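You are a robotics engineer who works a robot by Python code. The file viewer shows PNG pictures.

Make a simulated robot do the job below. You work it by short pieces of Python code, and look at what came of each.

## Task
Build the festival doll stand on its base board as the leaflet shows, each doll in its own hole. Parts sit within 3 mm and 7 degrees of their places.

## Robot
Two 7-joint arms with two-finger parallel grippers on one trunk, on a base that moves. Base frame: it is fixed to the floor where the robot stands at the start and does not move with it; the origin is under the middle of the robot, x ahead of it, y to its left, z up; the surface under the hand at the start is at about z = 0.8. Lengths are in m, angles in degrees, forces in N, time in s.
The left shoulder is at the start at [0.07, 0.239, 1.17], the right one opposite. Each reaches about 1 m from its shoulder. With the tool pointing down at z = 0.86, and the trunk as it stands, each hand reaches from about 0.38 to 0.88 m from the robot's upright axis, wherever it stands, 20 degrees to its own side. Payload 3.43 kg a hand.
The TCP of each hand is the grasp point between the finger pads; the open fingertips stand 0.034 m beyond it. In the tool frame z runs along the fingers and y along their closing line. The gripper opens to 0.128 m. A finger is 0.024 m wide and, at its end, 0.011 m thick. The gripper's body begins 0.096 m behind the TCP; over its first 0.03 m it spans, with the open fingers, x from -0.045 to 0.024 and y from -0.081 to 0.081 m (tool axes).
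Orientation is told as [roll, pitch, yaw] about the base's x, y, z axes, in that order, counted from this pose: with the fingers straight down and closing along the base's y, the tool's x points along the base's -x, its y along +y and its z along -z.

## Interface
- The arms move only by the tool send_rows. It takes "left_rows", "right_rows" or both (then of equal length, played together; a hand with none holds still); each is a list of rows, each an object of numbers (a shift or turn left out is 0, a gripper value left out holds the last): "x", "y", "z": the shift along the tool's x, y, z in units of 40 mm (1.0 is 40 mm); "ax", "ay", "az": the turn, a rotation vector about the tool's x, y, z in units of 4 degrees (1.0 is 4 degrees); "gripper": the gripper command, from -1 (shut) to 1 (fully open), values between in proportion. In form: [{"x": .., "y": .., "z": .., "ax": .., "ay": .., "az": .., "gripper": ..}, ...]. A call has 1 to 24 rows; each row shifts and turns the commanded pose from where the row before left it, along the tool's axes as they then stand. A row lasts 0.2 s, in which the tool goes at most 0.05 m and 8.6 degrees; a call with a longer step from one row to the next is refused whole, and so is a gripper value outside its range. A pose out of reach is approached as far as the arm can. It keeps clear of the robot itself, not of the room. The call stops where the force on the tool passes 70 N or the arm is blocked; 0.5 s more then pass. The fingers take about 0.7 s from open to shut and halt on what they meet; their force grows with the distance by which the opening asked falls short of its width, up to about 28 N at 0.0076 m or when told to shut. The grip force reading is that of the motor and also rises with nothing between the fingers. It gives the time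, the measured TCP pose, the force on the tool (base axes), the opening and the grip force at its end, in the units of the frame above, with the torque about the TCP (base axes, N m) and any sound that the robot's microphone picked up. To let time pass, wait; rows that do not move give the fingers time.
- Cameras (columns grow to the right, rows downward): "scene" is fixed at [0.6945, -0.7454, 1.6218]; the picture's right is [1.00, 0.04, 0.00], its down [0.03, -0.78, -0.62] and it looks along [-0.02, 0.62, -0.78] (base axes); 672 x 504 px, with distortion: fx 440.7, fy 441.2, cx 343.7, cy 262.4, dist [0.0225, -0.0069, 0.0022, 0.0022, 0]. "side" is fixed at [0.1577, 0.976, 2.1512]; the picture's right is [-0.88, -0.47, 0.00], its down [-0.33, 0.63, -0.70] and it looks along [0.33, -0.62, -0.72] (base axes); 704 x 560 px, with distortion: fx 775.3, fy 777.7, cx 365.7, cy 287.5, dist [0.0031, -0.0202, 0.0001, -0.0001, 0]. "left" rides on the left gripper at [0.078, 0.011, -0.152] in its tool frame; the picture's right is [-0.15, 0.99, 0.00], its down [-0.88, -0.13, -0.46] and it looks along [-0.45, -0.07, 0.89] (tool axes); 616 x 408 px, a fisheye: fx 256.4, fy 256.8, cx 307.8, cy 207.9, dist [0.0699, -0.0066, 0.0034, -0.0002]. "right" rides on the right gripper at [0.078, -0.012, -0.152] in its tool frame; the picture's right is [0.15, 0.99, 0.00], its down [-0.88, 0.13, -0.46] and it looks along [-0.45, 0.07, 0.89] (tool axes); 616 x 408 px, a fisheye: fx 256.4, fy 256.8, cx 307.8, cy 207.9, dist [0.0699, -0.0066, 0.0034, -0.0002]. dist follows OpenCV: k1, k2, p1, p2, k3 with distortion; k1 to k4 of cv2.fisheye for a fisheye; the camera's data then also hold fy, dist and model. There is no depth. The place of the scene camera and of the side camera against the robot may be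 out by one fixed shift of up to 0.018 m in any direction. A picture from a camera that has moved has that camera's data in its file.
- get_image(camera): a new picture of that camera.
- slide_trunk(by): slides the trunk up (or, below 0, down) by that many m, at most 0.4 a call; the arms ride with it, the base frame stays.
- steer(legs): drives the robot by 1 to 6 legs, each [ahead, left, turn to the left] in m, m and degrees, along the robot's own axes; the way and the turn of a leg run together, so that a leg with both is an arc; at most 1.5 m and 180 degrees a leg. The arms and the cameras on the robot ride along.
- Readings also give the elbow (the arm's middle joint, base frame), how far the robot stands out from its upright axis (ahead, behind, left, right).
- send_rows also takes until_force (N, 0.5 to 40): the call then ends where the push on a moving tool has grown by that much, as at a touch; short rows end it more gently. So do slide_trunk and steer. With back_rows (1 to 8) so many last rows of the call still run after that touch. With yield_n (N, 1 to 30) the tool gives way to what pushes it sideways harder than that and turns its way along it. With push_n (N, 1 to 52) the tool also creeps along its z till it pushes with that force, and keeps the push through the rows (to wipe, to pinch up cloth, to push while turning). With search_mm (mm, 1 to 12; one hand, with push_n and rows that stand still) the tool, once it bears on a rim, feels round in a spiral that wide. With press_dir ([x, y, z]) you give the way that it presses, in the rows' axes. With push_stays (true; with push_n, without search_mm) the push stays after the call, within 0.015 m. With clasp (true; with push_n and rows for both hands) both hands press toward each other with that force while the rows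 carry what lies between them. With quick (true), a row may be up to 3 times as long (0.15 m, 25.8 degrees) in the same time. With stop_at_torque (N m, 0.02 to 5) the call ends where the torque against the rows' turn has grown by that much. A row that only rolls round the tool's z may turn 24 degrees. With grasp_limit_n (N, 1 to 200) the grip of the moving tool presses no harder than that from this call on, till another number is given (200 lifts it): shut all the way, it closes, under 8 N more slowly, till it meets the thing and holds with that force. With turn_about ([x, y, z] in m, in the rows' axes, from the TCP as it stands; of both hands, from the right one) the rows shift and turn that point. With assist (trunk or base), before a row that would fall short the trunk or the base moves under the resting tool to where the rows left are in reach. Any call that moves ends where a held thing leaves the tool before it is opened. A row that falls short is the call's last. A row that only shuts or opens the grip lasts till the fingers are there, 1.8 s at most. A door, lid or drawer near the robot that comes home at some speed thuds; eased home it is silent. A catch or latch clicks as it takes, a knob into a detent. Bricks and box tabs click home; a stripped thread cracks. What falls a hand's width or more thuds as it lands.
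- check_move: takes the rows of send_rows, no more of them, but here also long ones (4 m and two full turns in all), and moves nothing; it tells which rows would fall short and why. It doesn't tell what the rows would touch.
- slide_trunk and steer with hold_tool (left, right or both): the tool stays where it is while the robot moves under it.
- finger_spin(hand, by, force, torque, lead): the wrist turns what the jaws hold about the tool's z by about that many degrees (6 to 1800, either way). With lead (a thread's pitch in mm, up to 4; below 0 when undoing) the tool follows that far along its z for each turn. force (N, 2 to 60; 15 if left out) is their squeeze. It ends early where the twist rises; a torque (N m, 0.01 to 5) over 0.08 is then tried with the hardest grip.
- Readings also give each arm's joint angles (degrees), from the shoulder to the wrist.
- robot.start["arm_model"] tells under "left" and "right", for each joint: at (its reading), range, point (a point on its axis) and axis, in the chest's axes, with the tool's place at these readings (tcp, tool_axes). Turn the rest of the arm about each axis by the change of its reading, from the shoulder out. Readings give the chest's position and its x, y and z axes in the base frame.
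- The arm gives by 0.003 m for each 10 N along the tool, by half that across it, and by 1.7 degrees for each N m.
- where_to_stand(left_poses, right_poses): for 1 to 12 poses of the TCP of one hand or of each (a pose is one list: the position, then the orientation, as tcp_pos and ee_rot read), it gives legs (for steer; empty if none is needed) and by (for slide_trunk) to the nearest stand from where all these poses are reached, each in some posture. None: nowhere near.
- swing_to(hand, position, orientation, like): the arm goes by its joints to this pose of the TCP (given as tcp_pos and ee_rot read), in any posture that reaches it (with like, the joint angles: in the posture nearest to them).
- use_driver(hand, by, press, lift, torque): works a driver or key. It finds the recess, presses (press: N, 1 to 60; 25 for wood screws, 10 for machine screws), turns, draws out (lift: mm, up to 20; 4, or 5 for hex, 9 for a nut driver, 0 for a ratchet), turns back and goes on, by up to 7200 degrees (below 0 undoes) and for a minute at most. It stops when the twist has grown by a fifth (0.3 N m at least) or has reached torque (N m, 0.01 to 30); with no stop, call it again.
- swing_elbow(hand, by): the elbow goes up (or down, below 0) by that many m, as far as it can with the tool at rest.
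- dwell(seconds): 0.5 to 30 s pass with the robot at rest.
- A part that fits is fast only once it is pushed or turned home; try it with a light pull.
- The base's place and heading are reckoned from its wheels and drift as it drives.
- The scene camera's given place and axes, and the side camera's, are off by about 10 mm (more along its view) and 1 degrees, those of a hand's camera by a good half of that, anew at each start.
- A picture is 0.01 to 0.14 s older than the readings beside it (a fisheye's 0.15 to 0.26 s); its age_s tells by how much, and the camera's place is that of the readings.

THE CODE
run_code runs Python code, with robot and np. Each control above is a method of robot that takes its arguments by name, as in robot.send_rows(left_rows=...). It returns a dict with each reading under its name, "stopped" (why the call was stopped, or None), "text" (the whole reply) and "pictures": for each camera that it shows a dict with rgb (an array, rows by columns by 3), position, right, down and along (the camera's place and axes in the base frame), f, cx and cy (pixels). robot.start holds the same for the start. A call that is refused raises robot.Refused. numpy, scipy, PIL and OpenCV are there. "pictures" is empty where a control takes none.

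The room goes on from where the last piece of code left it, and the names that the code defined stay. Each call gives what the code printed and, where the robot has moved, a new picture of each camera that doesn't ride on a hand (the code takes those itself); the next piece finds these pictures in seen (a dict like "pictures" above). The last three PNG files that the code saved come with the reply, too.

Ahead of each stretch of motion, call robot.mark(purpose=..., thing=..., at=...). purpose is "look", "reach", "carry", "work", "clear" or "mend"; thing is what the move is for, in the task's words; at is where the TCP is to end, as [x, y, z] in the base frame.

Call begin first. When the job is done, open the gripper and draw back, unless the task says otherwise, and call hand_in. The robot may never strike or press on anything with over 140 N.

Request:
begin()

```text
The code runs in /workdir/runs/start0.
time: 0.0
left_tcp_pos: [0.5842, 0.2615, 1.085]
left_ee_rot: [0.0, 0.1, 0.1]
left_wrist_force: [0.0, -0.2, 0.6]
left_torque: [0.0, 0.0, 0.02]
left_finger_gap: 0.128
left_finger_force: 0.0
left_joint angles: [88.6, 43.1, -63.3, 102.9, -85.1, 115.2, -119.3]
left_elbow: [0.4039, 0.5127, 1.1775]
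right_tcp_pos: [0.4795, -0.2096, 1.1193]
right_ee_rot: [0.0, 0.1, 0.1]
right_wrist_force: [-0.5, -0.1, 0.9]
right_torque: [0.02, 0.01, 0.0]
right_finger_gap: 0.128
right_finger_force: 0.0
right_joint angles: [93.2, 41.8, -61.1, 120.1, -71.2, 115.1, -96.8]
right_elbow: [0.4075, -0.5063, 1.2034]
trunk travel left (down, up): [-0.65, 0.29]
robot x, y, heading: [-0.0007, 0.002, 0.0]
stands out: [0.64, 0.299, 0.595, 0.585]
chest position: [0.0044, 0.0004, 1.169]
chest axes: [[1.0, 0.0, -0.0042], [0.0, 1.0, -0.0001], [0.0042, 0.0001, 1.0]]
at 0 s; pictures: scene, side
```

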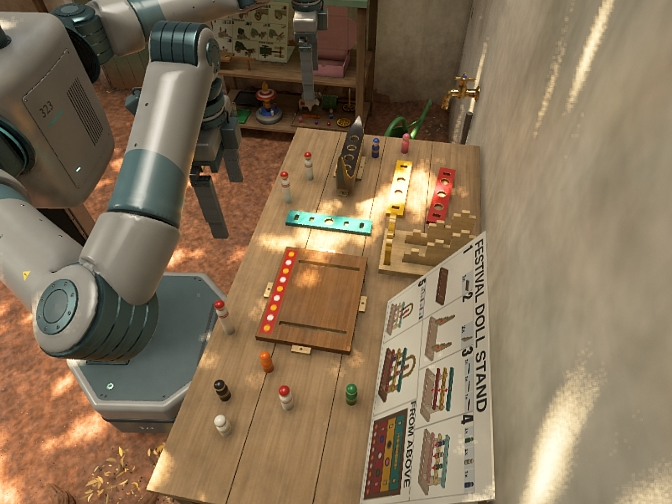

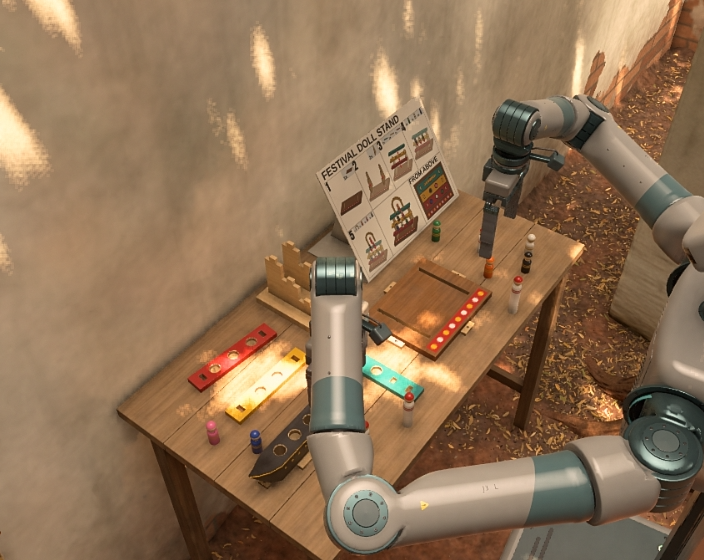

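```python
import cv2, numpy as np
from PIL import Image
print(robot.start.keys())
print(robot.start['arm_model'])
P={}
for c in ['scene','side','left','right']:
    r=robot.get_image(camera=c)
    p=r['pictures'][c]; P[c]=p
    print(c,{k:v for k,v in p.items() if k!='rgb'})
def save(name,rgb,s=1,box=None):
    im=Image.fromarray(np.asarray(rgb).astype(np.uint8))
    if box: im=im.crop(box)
    if s!=1: im=im.resize((int(im.width*s),int(im.height*s)),Image.BICUBIC)
    im.save(name)
save('l.png',P['left']['rgb'],2)
save('r.png',P['right']['rgb'],2)
save('s.png',P['scene']['rgb'],3,(150,100,520,504))
```

```text
dict_keys(['stopped', 'text', 'time', 'left_tcp_pos', 'left_ee_rot', 'left_wrist_force', 'left_torque', 'left_finger_gap', 'left_finger_force', 'left_joint angles', 'left_elbow', 'right_tcp_pos', 'right_ee_rot', 'right_wrist_force', 'right_torque', 'right_finger_gap', 'right_finger_force', 'right_joint angles', 'right_elbow', 'trunk travel left (down, up)', 'robot x, y, heading', 'stands out', 'chest position', 'chest axes', 'pictures', 'arm_model'])
{'left': {'at': [88.6, 43.07, -63.27, 102.91, -85.12, 115.23, -119.32], 'range': [[-66.0, 170.0], [-23.0, 147.0], [-147.0, 147.0], [2.0, 144.0], [-164.0, 164.0], [-115.0, 115.0], [-172.0, 172.0]], 'point': [[0.0651, 0.1632, 0.0007], [0.0651, 0.2393, 0.0007], [0.159, 0.3271, -0.0012], [0.3982, 0.5105, 0.0086], [0.4734, 0.4426, 0.0576], [0.5741, 0.2621, 0.1559], [0.5745, 0.2621, 0.1009]], 'axis': [[0.0, -1.0, -0.0001], [0.0203, -0.0001, 0.9998], [-0.7304, -0.6829, 0.0148], [0.2889, -0.3284, -0.8993], [-0.4401, 0.7886, -0.4294], [0.8717, 0.49, 0.0064], [-0.0073, -0.0001, 1.0]], 'slides': [False, False, False, False, False, False, False], 'tcp': [0.5758, 0.2621, -0.0801], 'tool_axes': [[-1.0, -0.0003, -0.0073], [-0.0003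, 1.0, 0.0001], [0.0073, 0.0001, -1.0]]}, 'right': {'at': [93.22, 41.78, -61.11, 120.1, -71.2, 115.12, -96.85], 'range': [[-66.0, 170.0], [-23.0, 147.0], [-147.0, 147.0], [2.0, 144.0], [-164.0, 164.0], [-115.0, 115.0], [-172.0, 172.0]], 'point': [[0.0651, -0.1634, 0.0006], [0.0651, -0.2396, 0.0006], [0.1608, -0.3252, 0.0064], [0.4021, -0.5037, 0.0367], [0.4435, -0.415, 0.0923], [0.4675, -0.2092, 0.1896], [0.4679, -0.2092, 0.1346]], 'axis': [[0.0, -1.0, -0.0001], [0.0603, 0.0001, -0.9982], [0.7444, -0.6662, 0.0449], [-0.3741, -0.3604, 0.8545], [0.1052, 0.899, 0.4252], [-0.9928, 0.1195, -0.0072], [0.0072, 0.0, -1.0]], 'slides': [False, False, False, False, False, False, False], 'tcp': [0.4693, -0.2092, -0.0464], 'tool_axes': [[-1.0, 0.0003, -0.0072], [0.0003, 1.0, 0.0], [0.0072, 0.0, -1.0]]}}
scene {'position': array([ 0.6945, -0.7454,  1.6218]), 'right': array([0.9994, 0.0351, 0.    ]), 'down': array([ 0.0275, -0.7826, -0.6219]), 'along': array([-0.0218,  0.6216, -0.7831]), 'f': 440.7, 'cx': 343.7, 'cy': 262.4, 'fy': 441.2, 'dist': array([ 0.0225, -0.0069,  0.0022,  0.0022,  0.    ]), 'model': 'radial', 'age_s': 0.082}
side {'position': array([0.1577, 0.976 , 2.1512]), 'right': array([-0.8845, -0.4665,  0.    ]), 'down': array([-0.3342,  0.6337, -0.6977]), 'along': array([ 0.3255, -0.6171, -0.7164]), 'f': 775.3, 'cx': 365.7, 'cy': 287.5, 'fy': 777.7, 'dist': array([ 0.0031, -0.0202,  0.0001, -0.0001,  0.    ]), 'model': 'radial', 'age_s': 0.124}
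left {'position': array([0.5075, 0.2752, 1.2369]), 'right': array([ 0.1456,  0.9894, -0.0024]), 'down': array([ 0.8814, -0.1287,  0.4546]), 'along': array([ 0.4494, -0.0683, -0.8907]), 'f': 256.4, 'cx': 307.8, 'cy': 207.9, 'fy': 256.8, 'dist': array([ 0.0699, -0.0066,  0.0034, -0.0002]), 'model': 'fisheye', 'age_s': 0.183}
right {'position': array([ 0.4014, -0.2212,  1.2707]), 'right': array([-1.459e-01,  9.893e-01, -7.000e-04]), 'down': array([0.8816, 0.1304, 0.4538]), 'along': array([ 0.449 ,  0.0656, -0.8911]), 'f': 256.4, 'cx': 307.8, 'cy': 207.9, 'fy': 256.8, 'dist': array([ 0.0699, -0.0066,  0.0034, -0.0002]), 'model': 'fisheye', 'age_s': 0.246}
at 0 s; pictures: l.png, r.png, s.png
```

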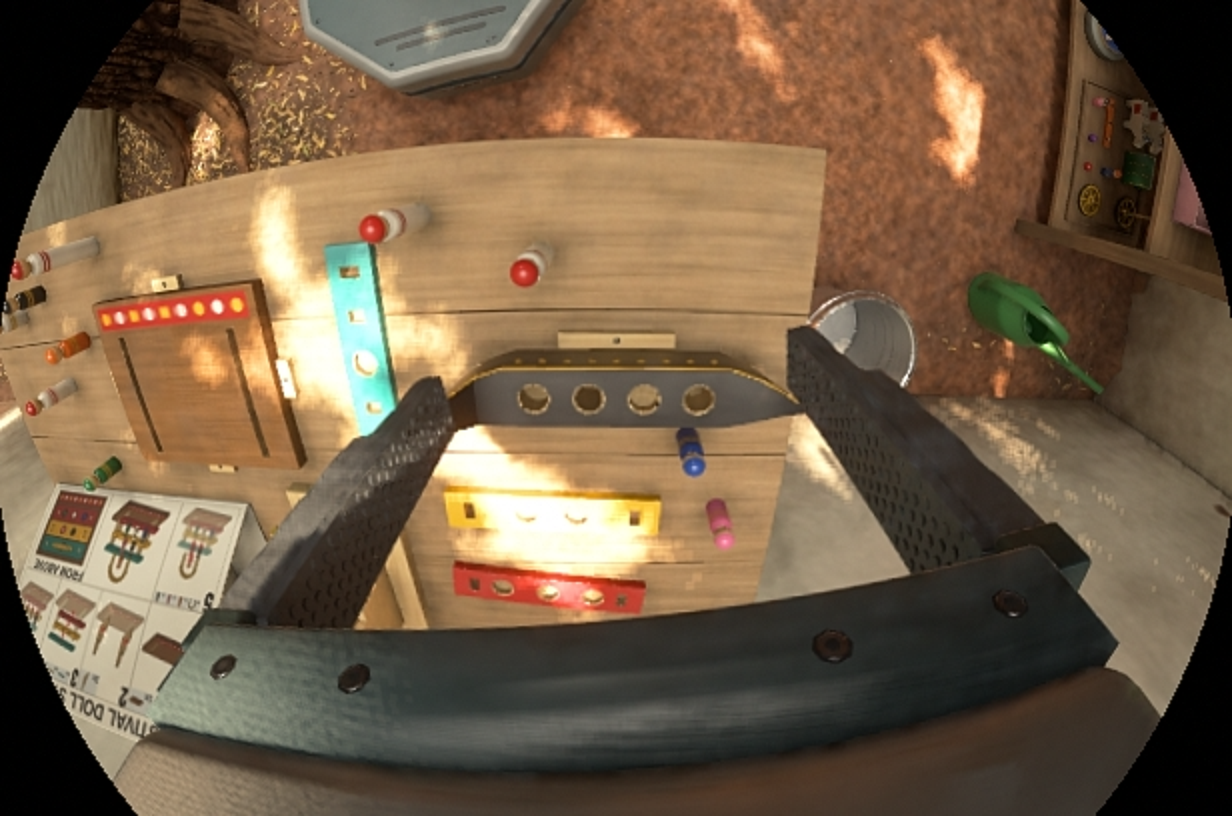

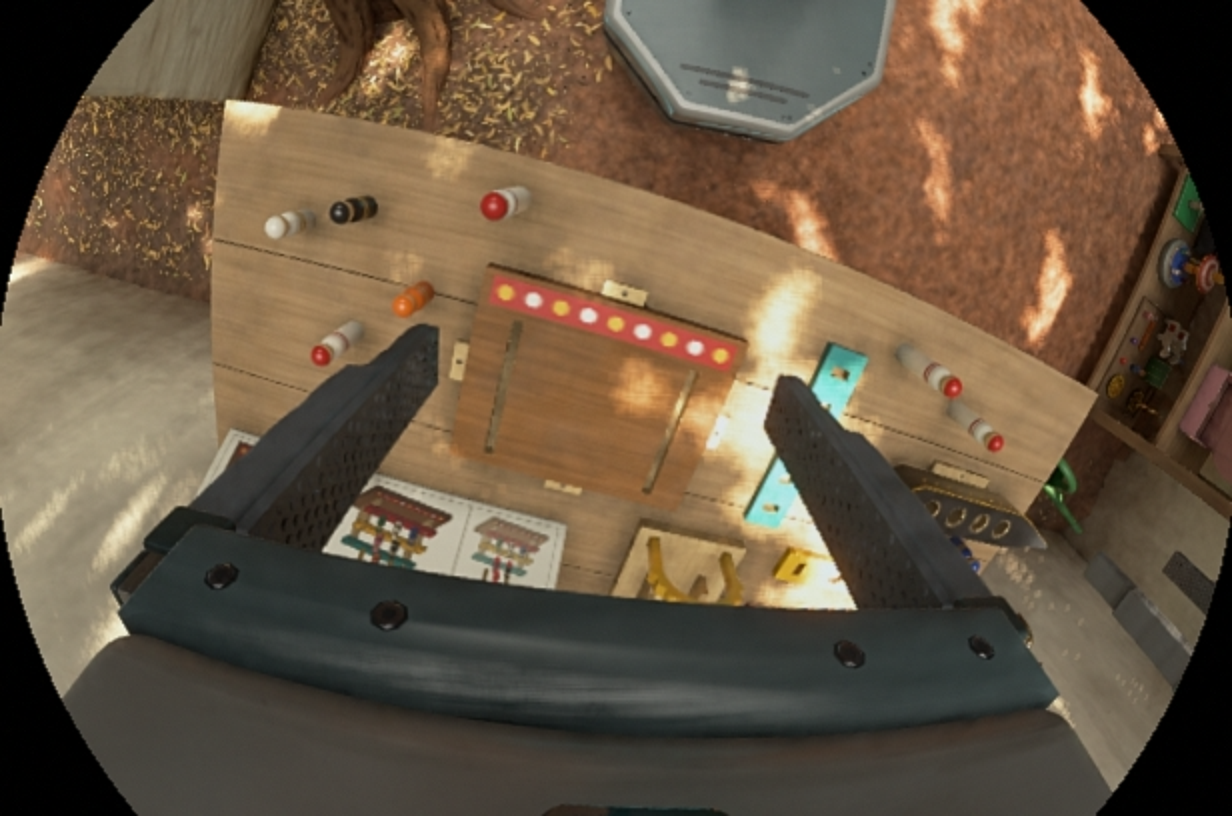

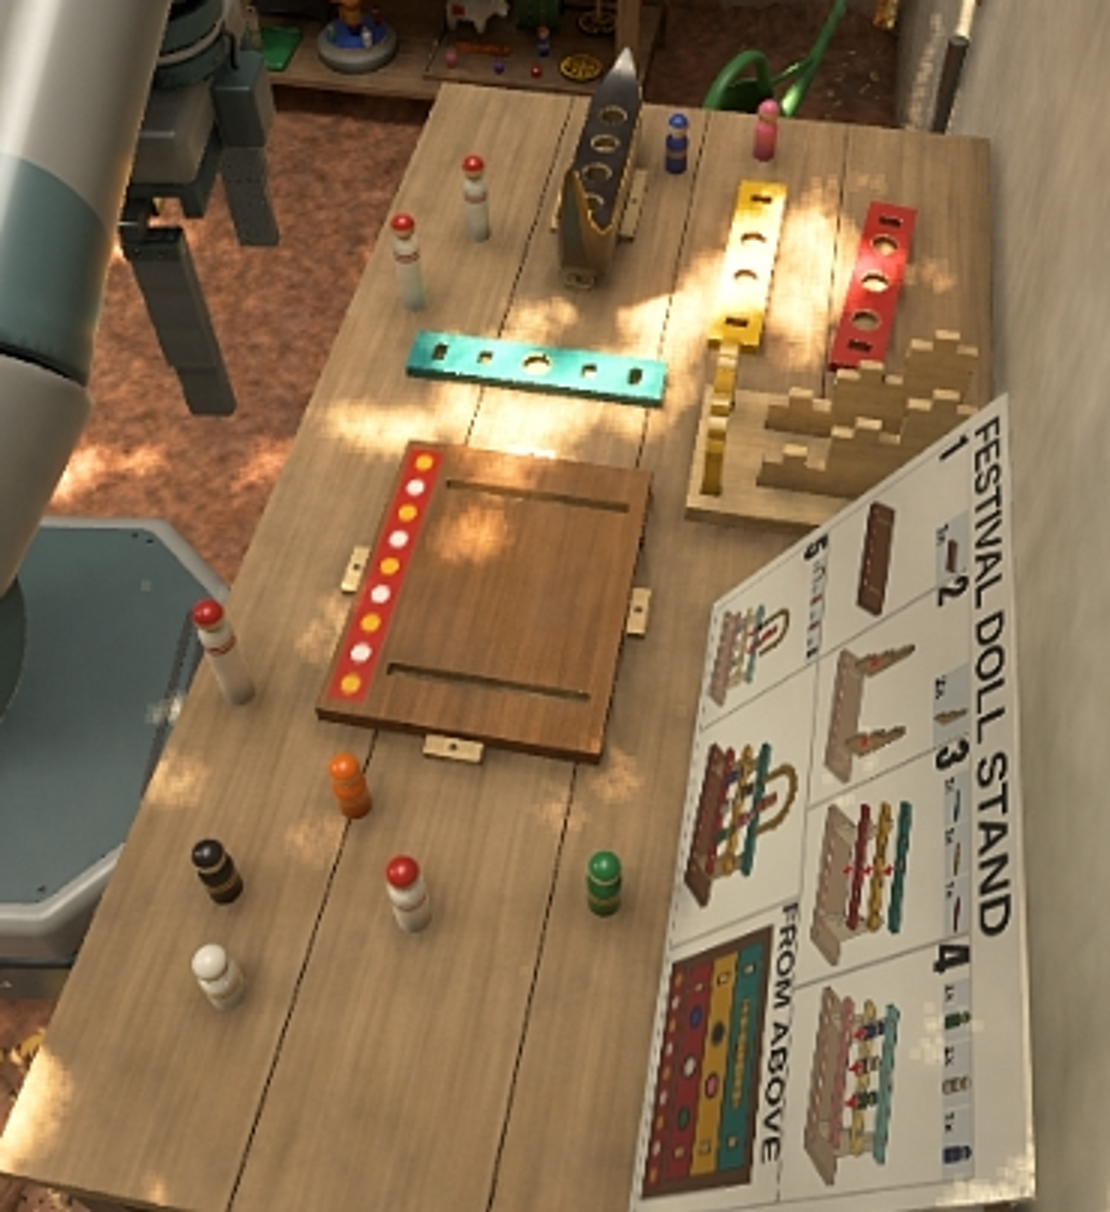

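```python
def ray(p,u,v):
    u=np.atleast_1d(u).astype(float); v=np.atleast_1d(v).astype(float)
    K=np.array([[p['f'],0,p['cx']],[0,p['fy'],p['cy']],[0,0,1.]])
    pts=np.stack([u,v],-1).reshape(-1,1,2)
    if p['model']=='fisheye':
        n=cv2.fisheye.undistortPoints(pts,K,np.array(p['dist'],float)).reshape(-1,2)
    else:
        n=cv2.undistortPoints(pts,K,np.array(p['dist'],float)).reshape(-1,2)
    R=np.stack([p['right'],p['down'],p['along']],1)
    d=np.c_[n,np.ones(len(n))]@R.T
    return d/np.linalg.norm(d,axis=1,keepdims=True)
def proj(p,X):
    X=np.asarray(X,float); sh=X.shape[:-1]; X=X.reshape(-1,3)
    R=np.stack([p['right'],p['down'],p['along']],1)
    c=(X-p['position'])@R
    d=p['dist']
    if p['model']=='fisheye':
        r=np.hypot(c[:,0],c[:,1])+1e-12; th=np.arctan2(r,c[:,2])
        td=th*(1+d[0]*th**2+d[1]*th**4+d[2]*th**6+d[3]*th**8)
        x=c[:,0]/r*td; y=c[:,1]/r*td
    else:
        a=c[:,0]/c[:,2]; b=c[:,1]/c[:,2]; r2=a*a+b*b
        k=1+d[0]*r2+d[1]*r2**2+d[4]*r2**3
        x=a*k+2*d[2]*a*b+d[3]*(r2+2*a*a); y=b*k+d[2]*(r2+2*b*b)+2*d[3]*a*b
    return np.stack([p['f']*x+p['cx'],p['fy']*y+p['cy']],-1).reshape(*sh,2)
def hit(p,u,v,z):
    d=ray(p,u,v); t=(z-p['position'][2])/d[:,2]
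    o=p['position']+d*t[:,None]
    return o[0] if len(o)==1 else o
def tri(obs):
    A=np.zeros((3,3)); b=np.zeros(3)
    for p,u,v in obs:
        d=ray(p,u,v)[0]; M=np.eye(3)-np.outer(d,d); A+=M; b+=M@p['position']
    X=np.linalg.solve(A,b)
    return X,[np.round(proj(p,X)-[u,v],1) for p,u,v in obs]
def avg(cam,n=8):
    ims=[]
    for i in range(n):
        p=robot.get_image(camera=cam)['pictures'][cam]; ims.append(p['rgb'].astype(float))
    p=dict(p); p['rgb']=np.mean(ims,0).round().astype(np.uint8); return p
P={c:avg(c,8) for c in ['scene','side','left','right']}
P0=dict(P)
def warp(p,quad,W,H):
    M=cv2.getPerspectiveTransform(np.float32([[0,0],[W,0],[W,H],[0,H]]),np.float32(quad))
    return cv2.warpPerspective(p['rgb'],M,(W,H),flags=cv2.INTER_CUBIC|cv2.WARP_INVERSE_MAP)
save('a.png',warp(P['scene'],[[485,231],[495,500],[359,515],[388,301]],1400,1000))
save('b.png',warp(P['side'],[[316,173],[419,96],[458,197],[369,283]],1400,1000))
save('c.png',P['side']['rgb'],3,(110,180,600,560))
```

```text
at 0 s; pictures: a.png, b.png, c.png
```

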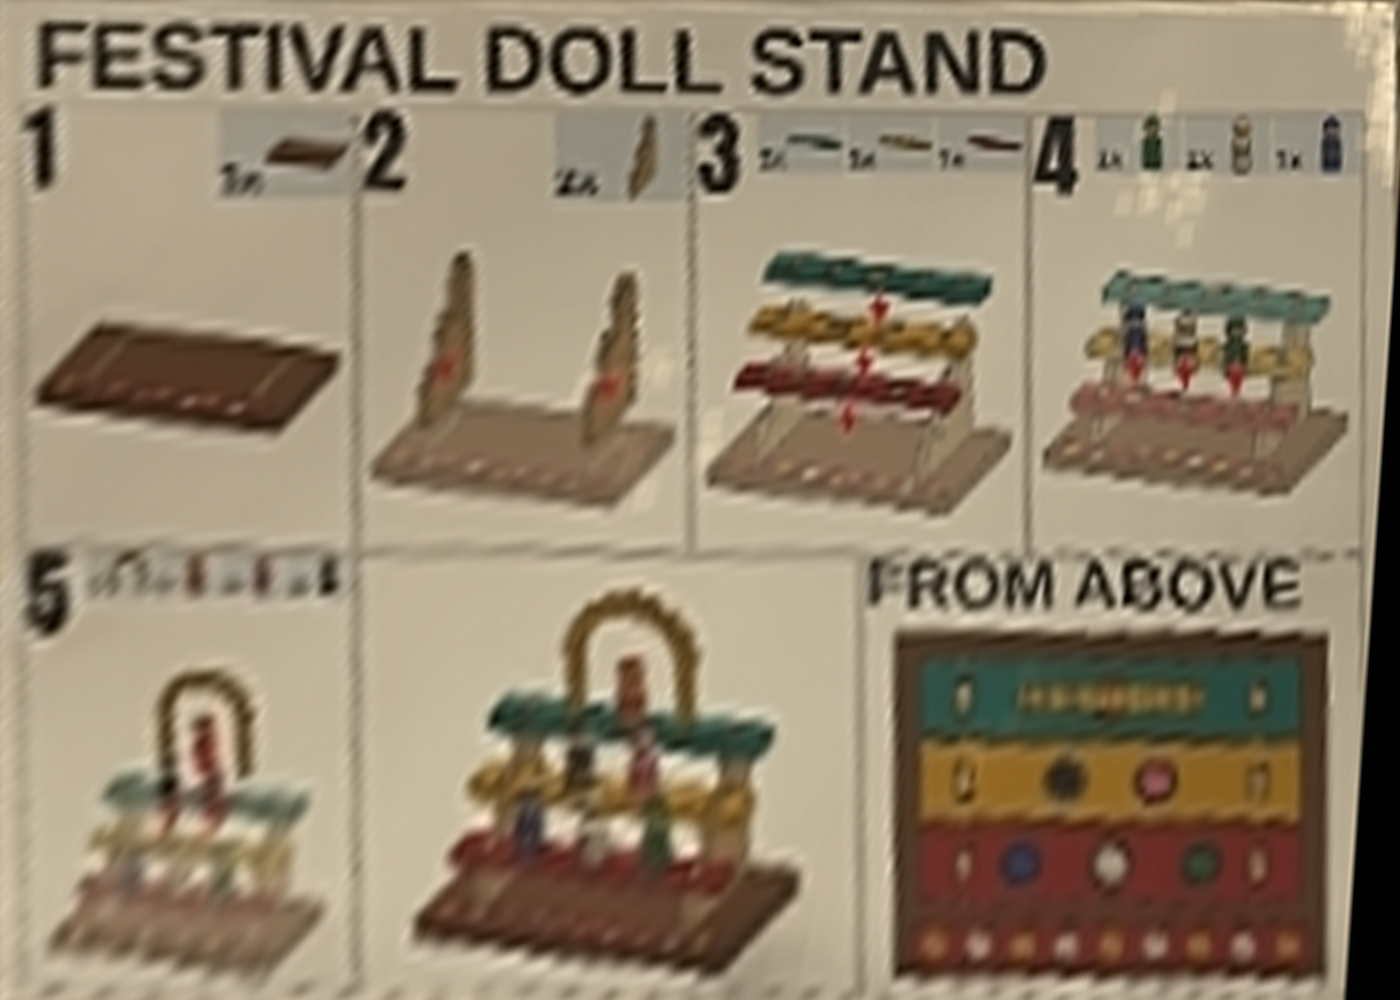

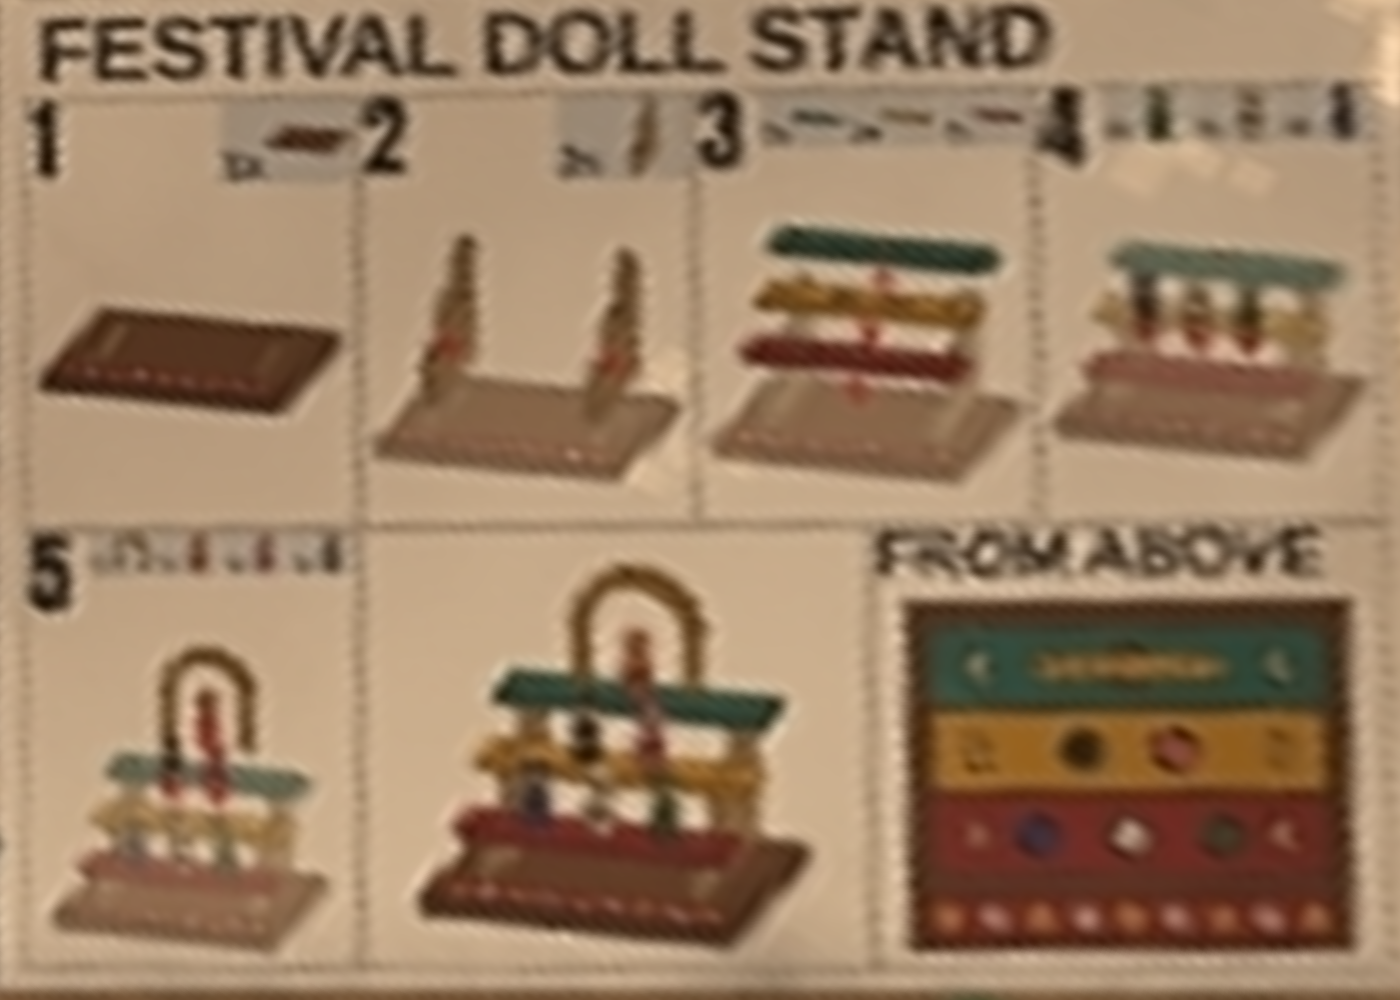

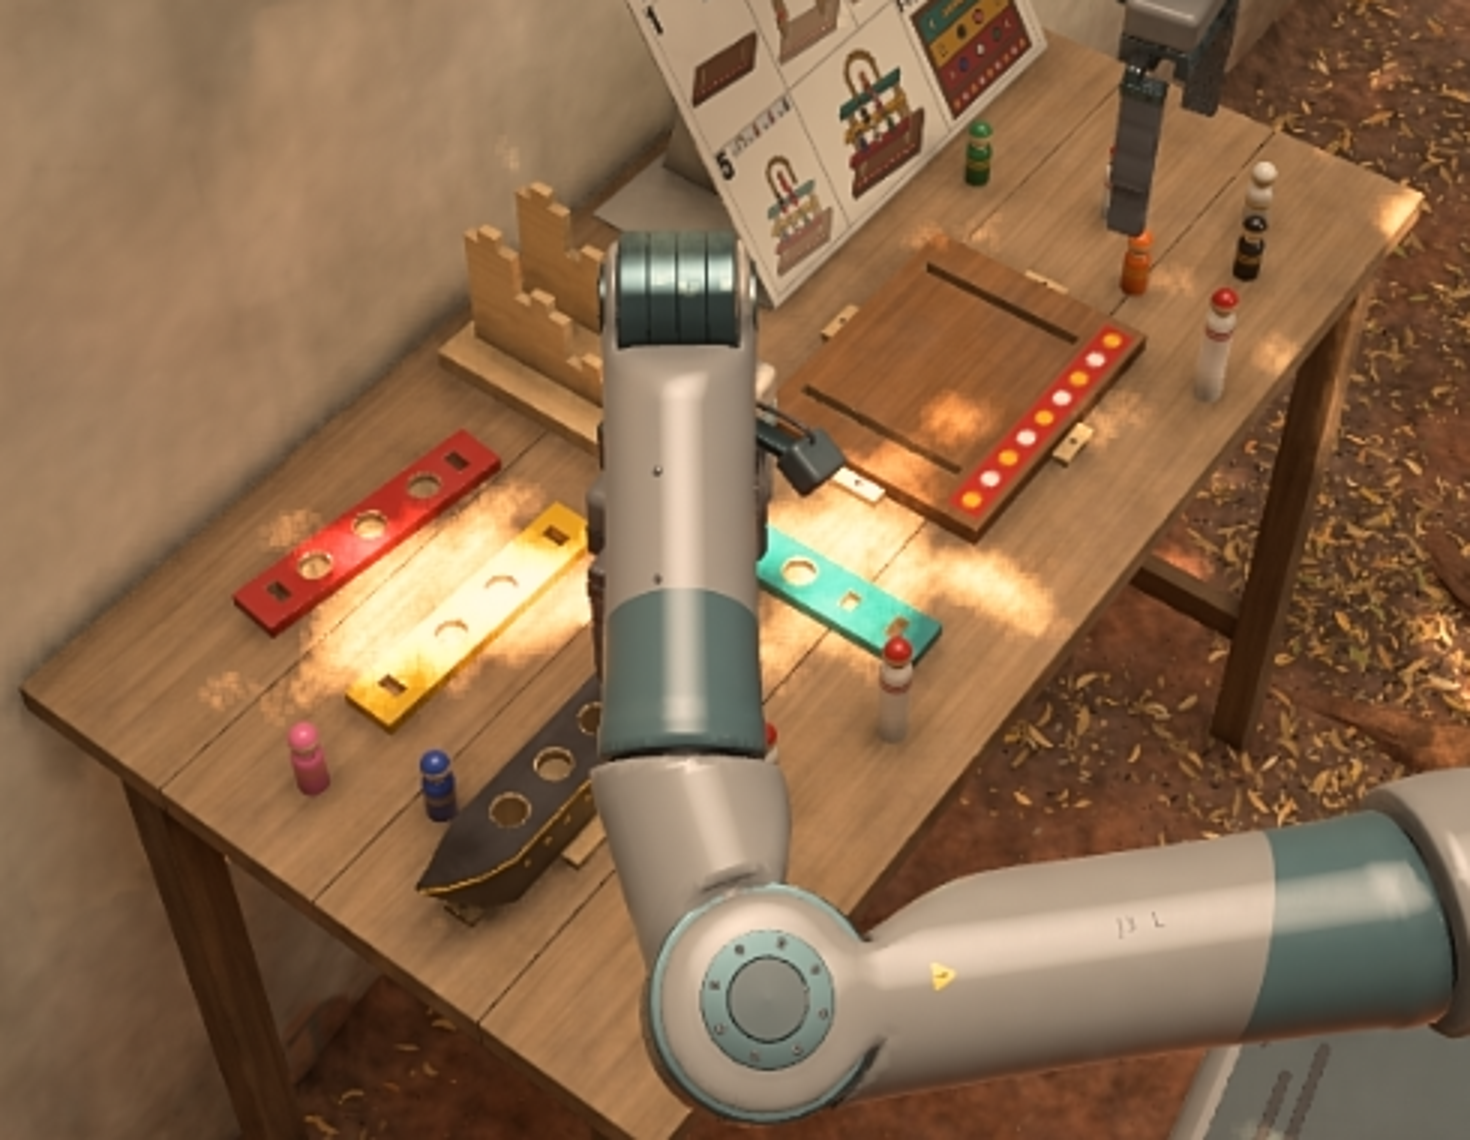

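```python
from PIL import ImageDraw
def zoom(name,p,box,s=6,pts=None,step=10,gain=1.0,lines=None):
    rgb=p['rgb'] if isinstance(p,dict) else p
    x0,y0,x1,y1=box
    M=np.array([[1/s,0,x0+0.5/s-0.5],[0,1/s,y0+0.5/s-0.5]])
    a=cv2.warpAffine(rgb,M,(int((x1-x0)*s),int((y1-y0)*s)),flags=cv2.INTER_CUBIC|cv2.WARP_INVERSE_MAP)
    if gain!=1: a=np.clip(a.astype(float)*gain,0,255).astype(np.uint8)
    im=Image.fromarray(a); d=ImageDraw.Draw(im)
    f=lambda u,v:((u-x0+0.5)*s-0.5,(v-y0+0.5)*s-0.5)
    for u in range(int(np.ceil(x0/step))*step,x1,step):
        X=f(u,0)[0]; d.line([(X,0),(X,8)],fill=(0,255,255)); d.text((X+2,8),str(u),fill=(0,255,255))
    for v in range(int(np.ceil(y0/step))*step,y1,step):
        Y=f(0,v)[1]; d.line([(0,Y),(8,Y)],fill=(0,255,255)); d.text((10,Y-5),str(v),fill=(0,255,255))
    if pts is not None:
        for u,v in np.reshape(pts,(-1,2)):
            X,Y=f(u,v); d.ellipse([X-2,Y-2,X+2,Y+2],fill=(0,255,0))
    if lines is not None:
        for L in lines:
            d.line([f(*q) for q in L],fill=(0,255,0),width=1)
    im.save(name); return im
def ortho(name,p,z,xr,yr,res=0.001,grid=0.05,gain=1.0,lines=None,ret=False):
    # picture: right = -y, up = +x (as the robot sees it)
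    xs=np.arange(xr[1],xr[0],-res); ys=np.arange(yr[1],yr[0],-res)
    X,Y=np.meshgrid(xs,ys,indexing='ij')
    uv=proj(p,np.stack([X,Y,np.full_like(X,z)],-1)).astype(np.float32)
    a=cv2.remap(p['rgb'],uv[...,0],uv[...,1],cv2.INTER_CUBIC)
    if gain!=1: a=np.clip(a.astype(float)*gain,0,255).astype(np.uint8)
    if ret: return a
    im=Image.fromarray(a); d=ImageDraw.Draw(im)
    for x in np.arange(np.ceil(xr[0]/grid)*grid,xr[1],grid):
        r=(xr[1]-x)/res; d.line([(0,r),(10,r)],fill=(0,255,255)); d.text((12,r-5),'%.3f'%x,fill=(0,255,255))
        for y in np.arange(np.ceil(yr[0]/grid)*grid,yr[1],grid):
            c=(yr[1]-y)/res; d.line([(c-2,r),(c+2,r)],fill=(0,255,255)); d.line([(c,r-2),(c,r+2)],fill=(0,255,255))
    for y in np.arange(np.ceil(yr[0]/grid)*grid,yr[1],grid):
        c=(yr[1]-y)/res; d.line([(c,0),(c,10)],fill=(0,255,255)); d.text((c-12,12),'%.3f'%y,fill=(0,255,255))
    if lines is not None:
        for L in lines: d.line([((yr[1]-q[1])/res,(xr[1]-q[0])/res) for q in L],fill=(0,255,0))
    im.save(name); return im
ortho('a.png',P['scene'],0.8,(0.3,1.05),(-0.6,0.6))
ortho('b.png',P['left'],0.8,(0.3,1.05),(-0.6,0.6))
ortho('c.png',P['right'],0.8,(0.3,1.05),(-0.6,0.6))
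```

```text
at 0 s; pictures: a.png, b.png, c.png
```

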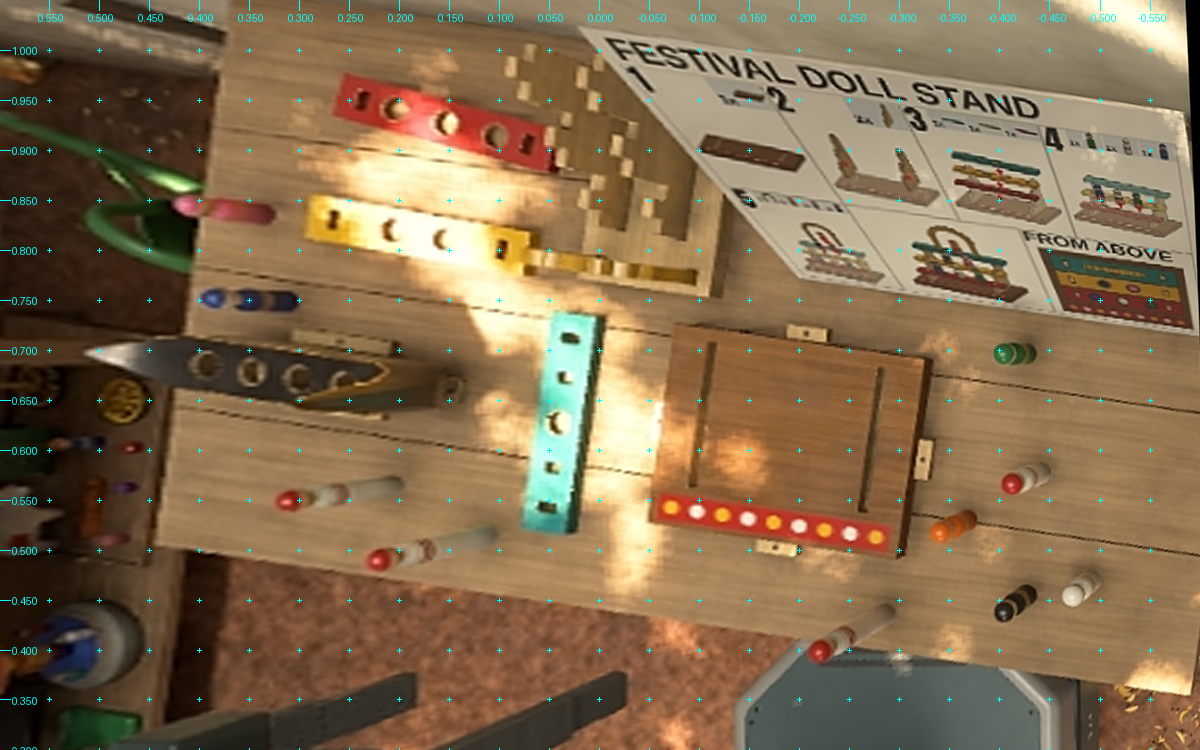

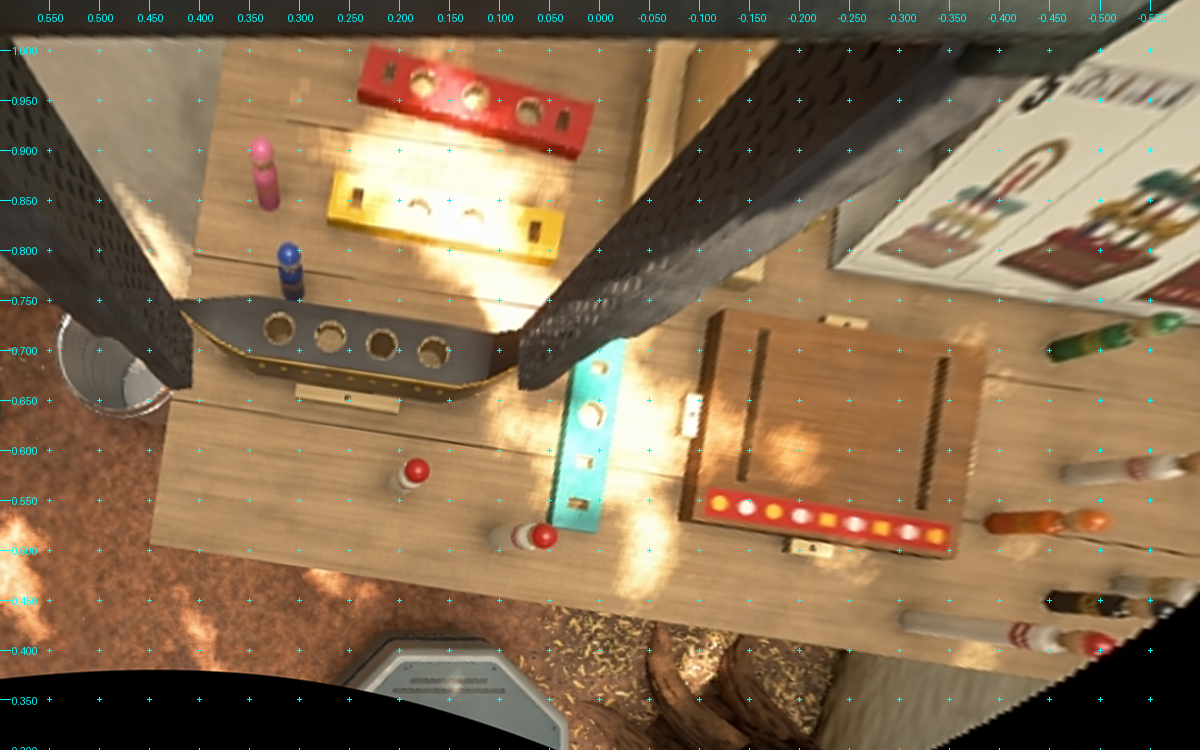

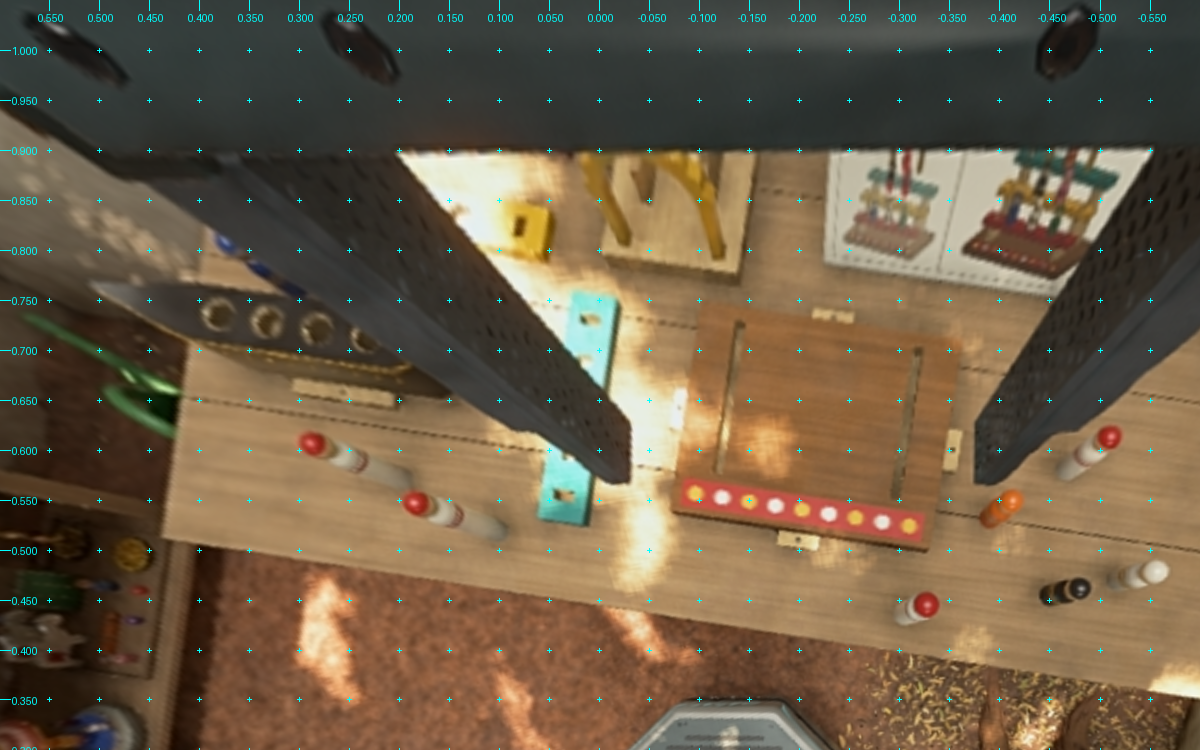

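```python
zoom('a.png',P['scene'],(245,200,400,365),8)
zoom('b.png',P['scene'],(370,150,490,290),9)
zoom('c.png',P['side'],(245,230,510,380),5)
```

```text
at 0 s; pictures: a.png, b.png, c.png
```

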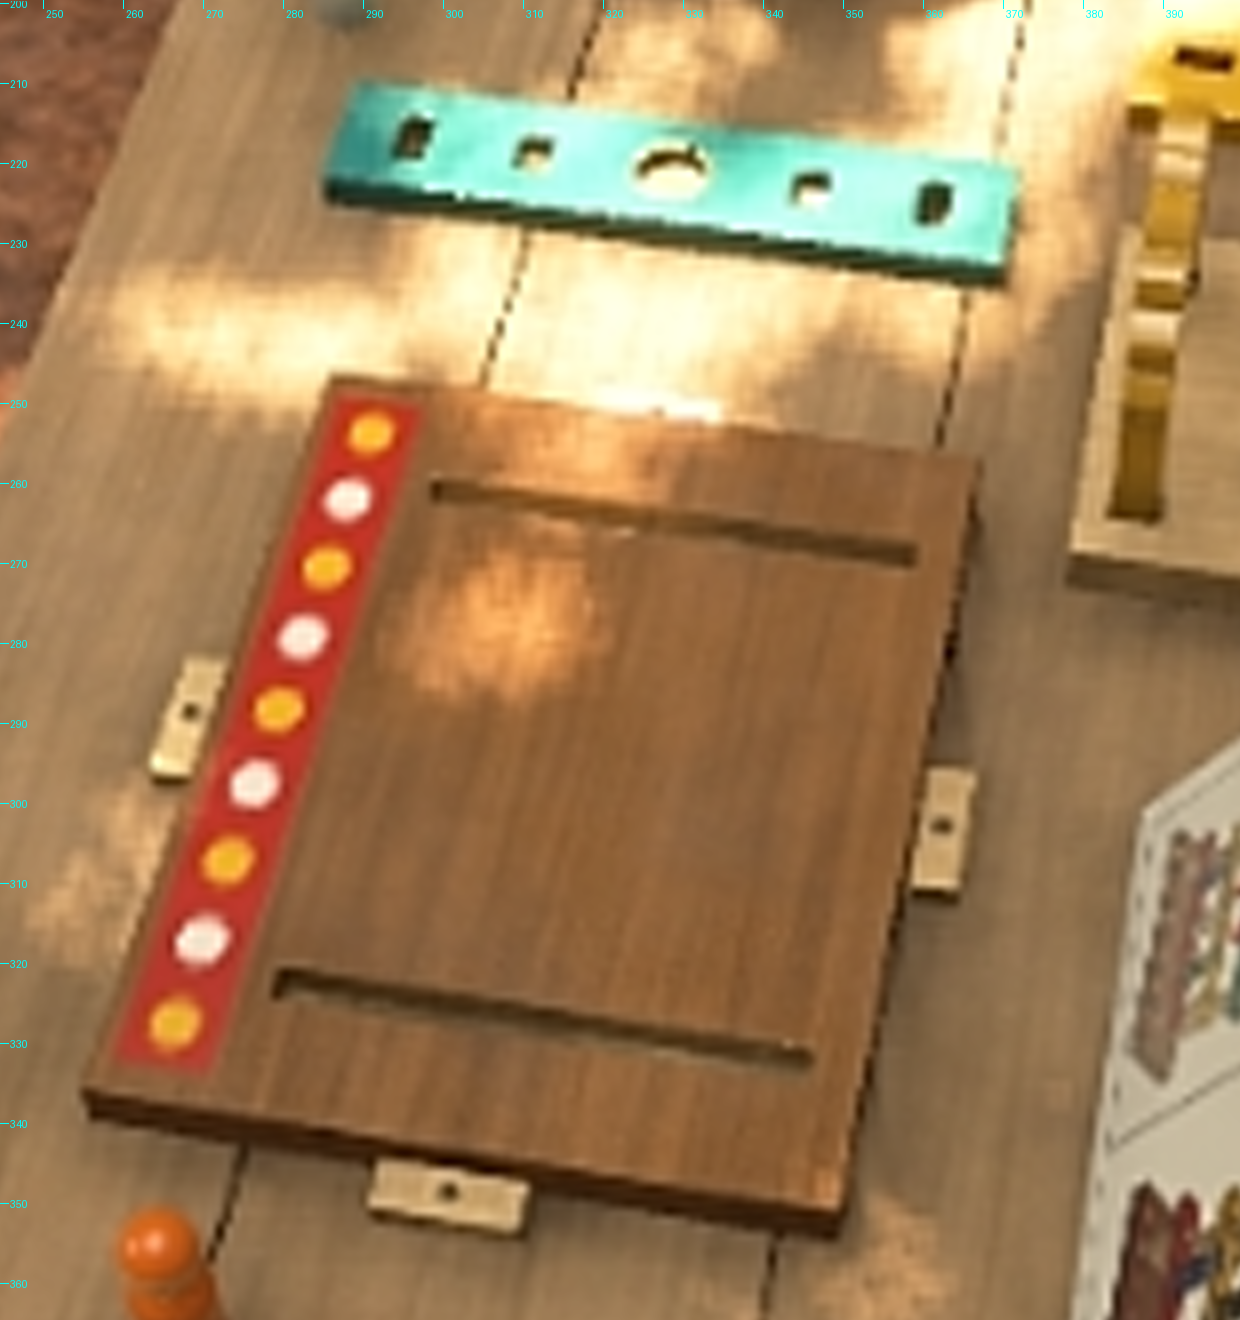

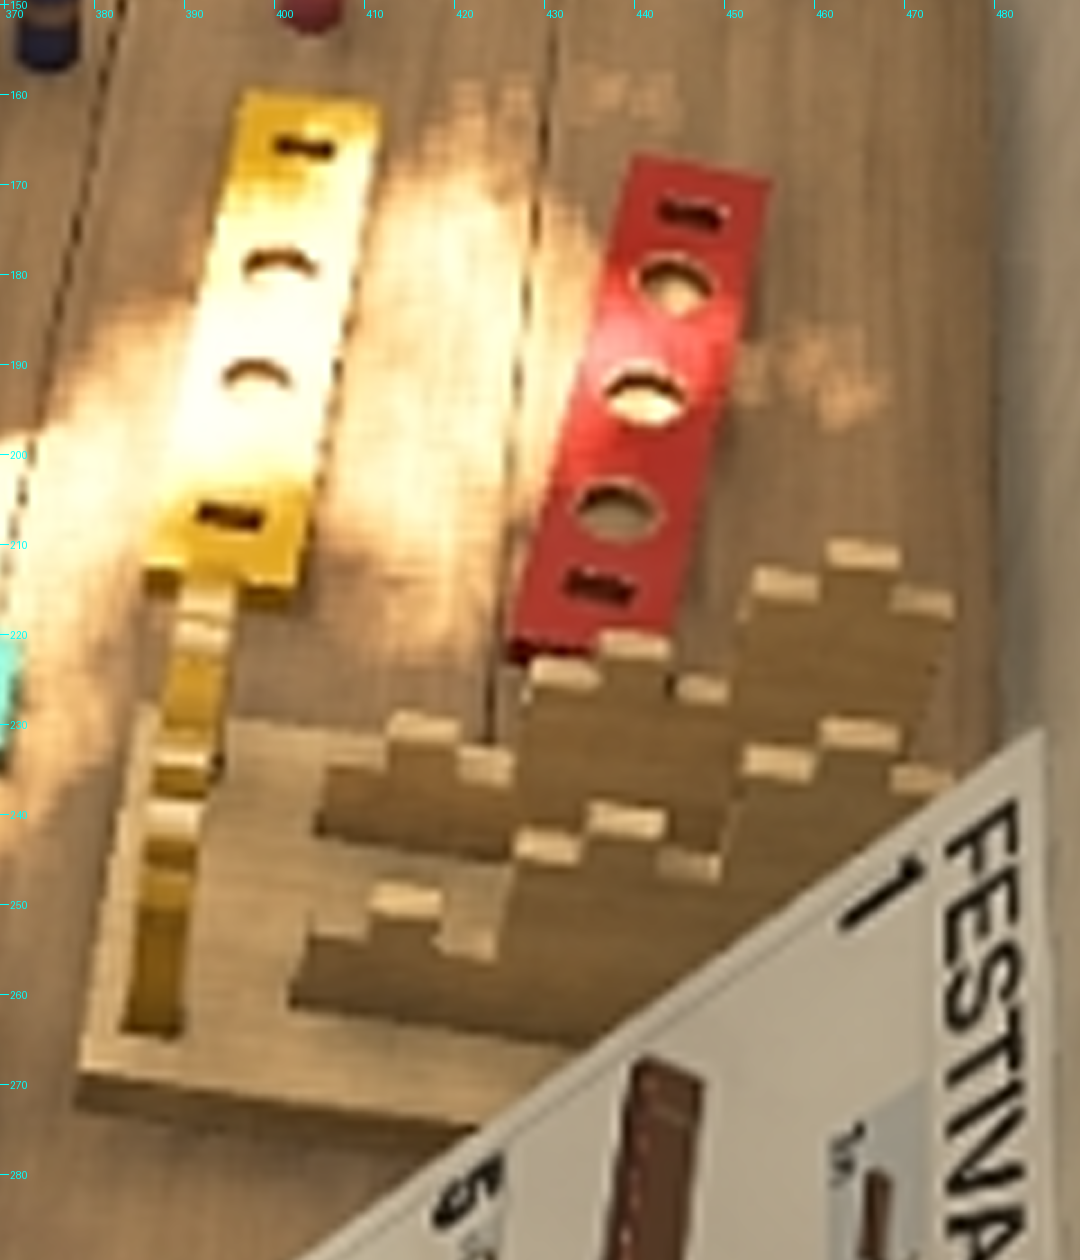

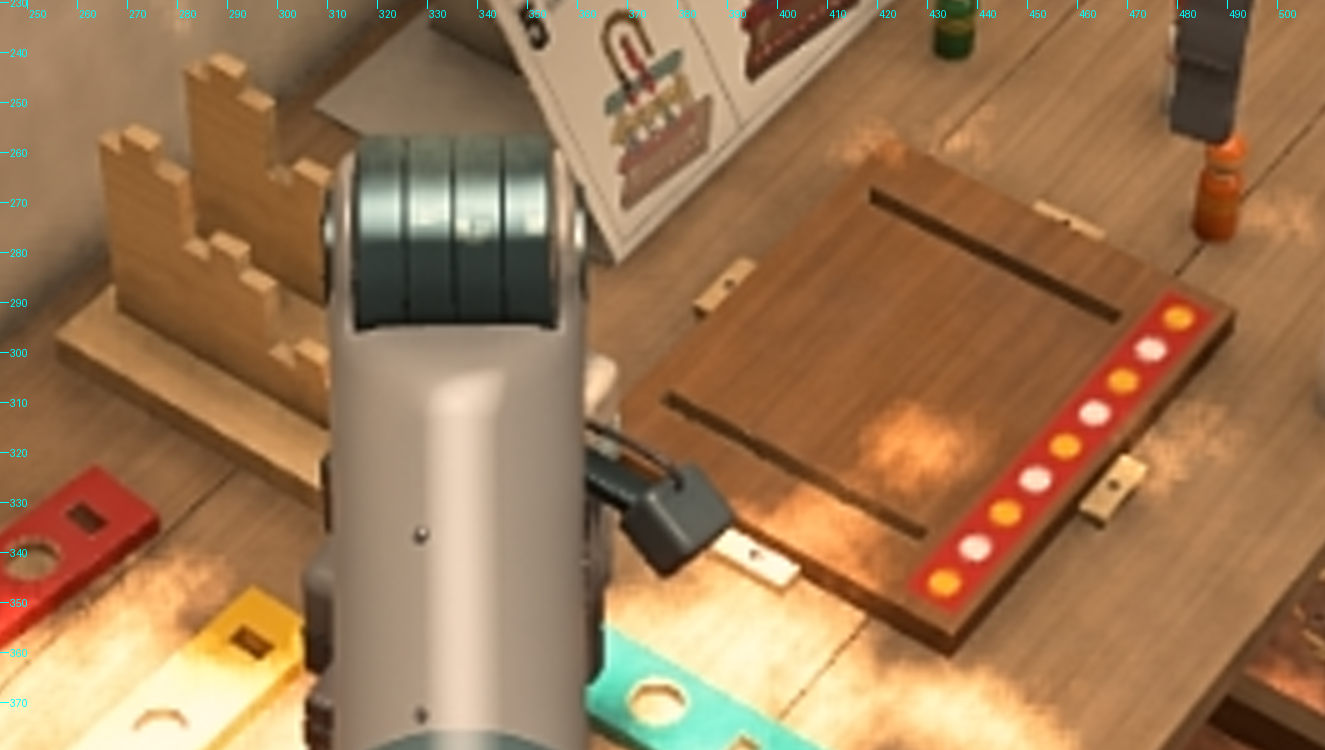

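```python
zoom('a.png',P['left'],(0,90,220,260),6)
zoom('b.png',P['right'],(210,120,450,310),6)
zoom('c.png',P['left'],(200,160,400,320),6)
```

```text
at 0 s; pictures: a.png, b.png, c.png
```

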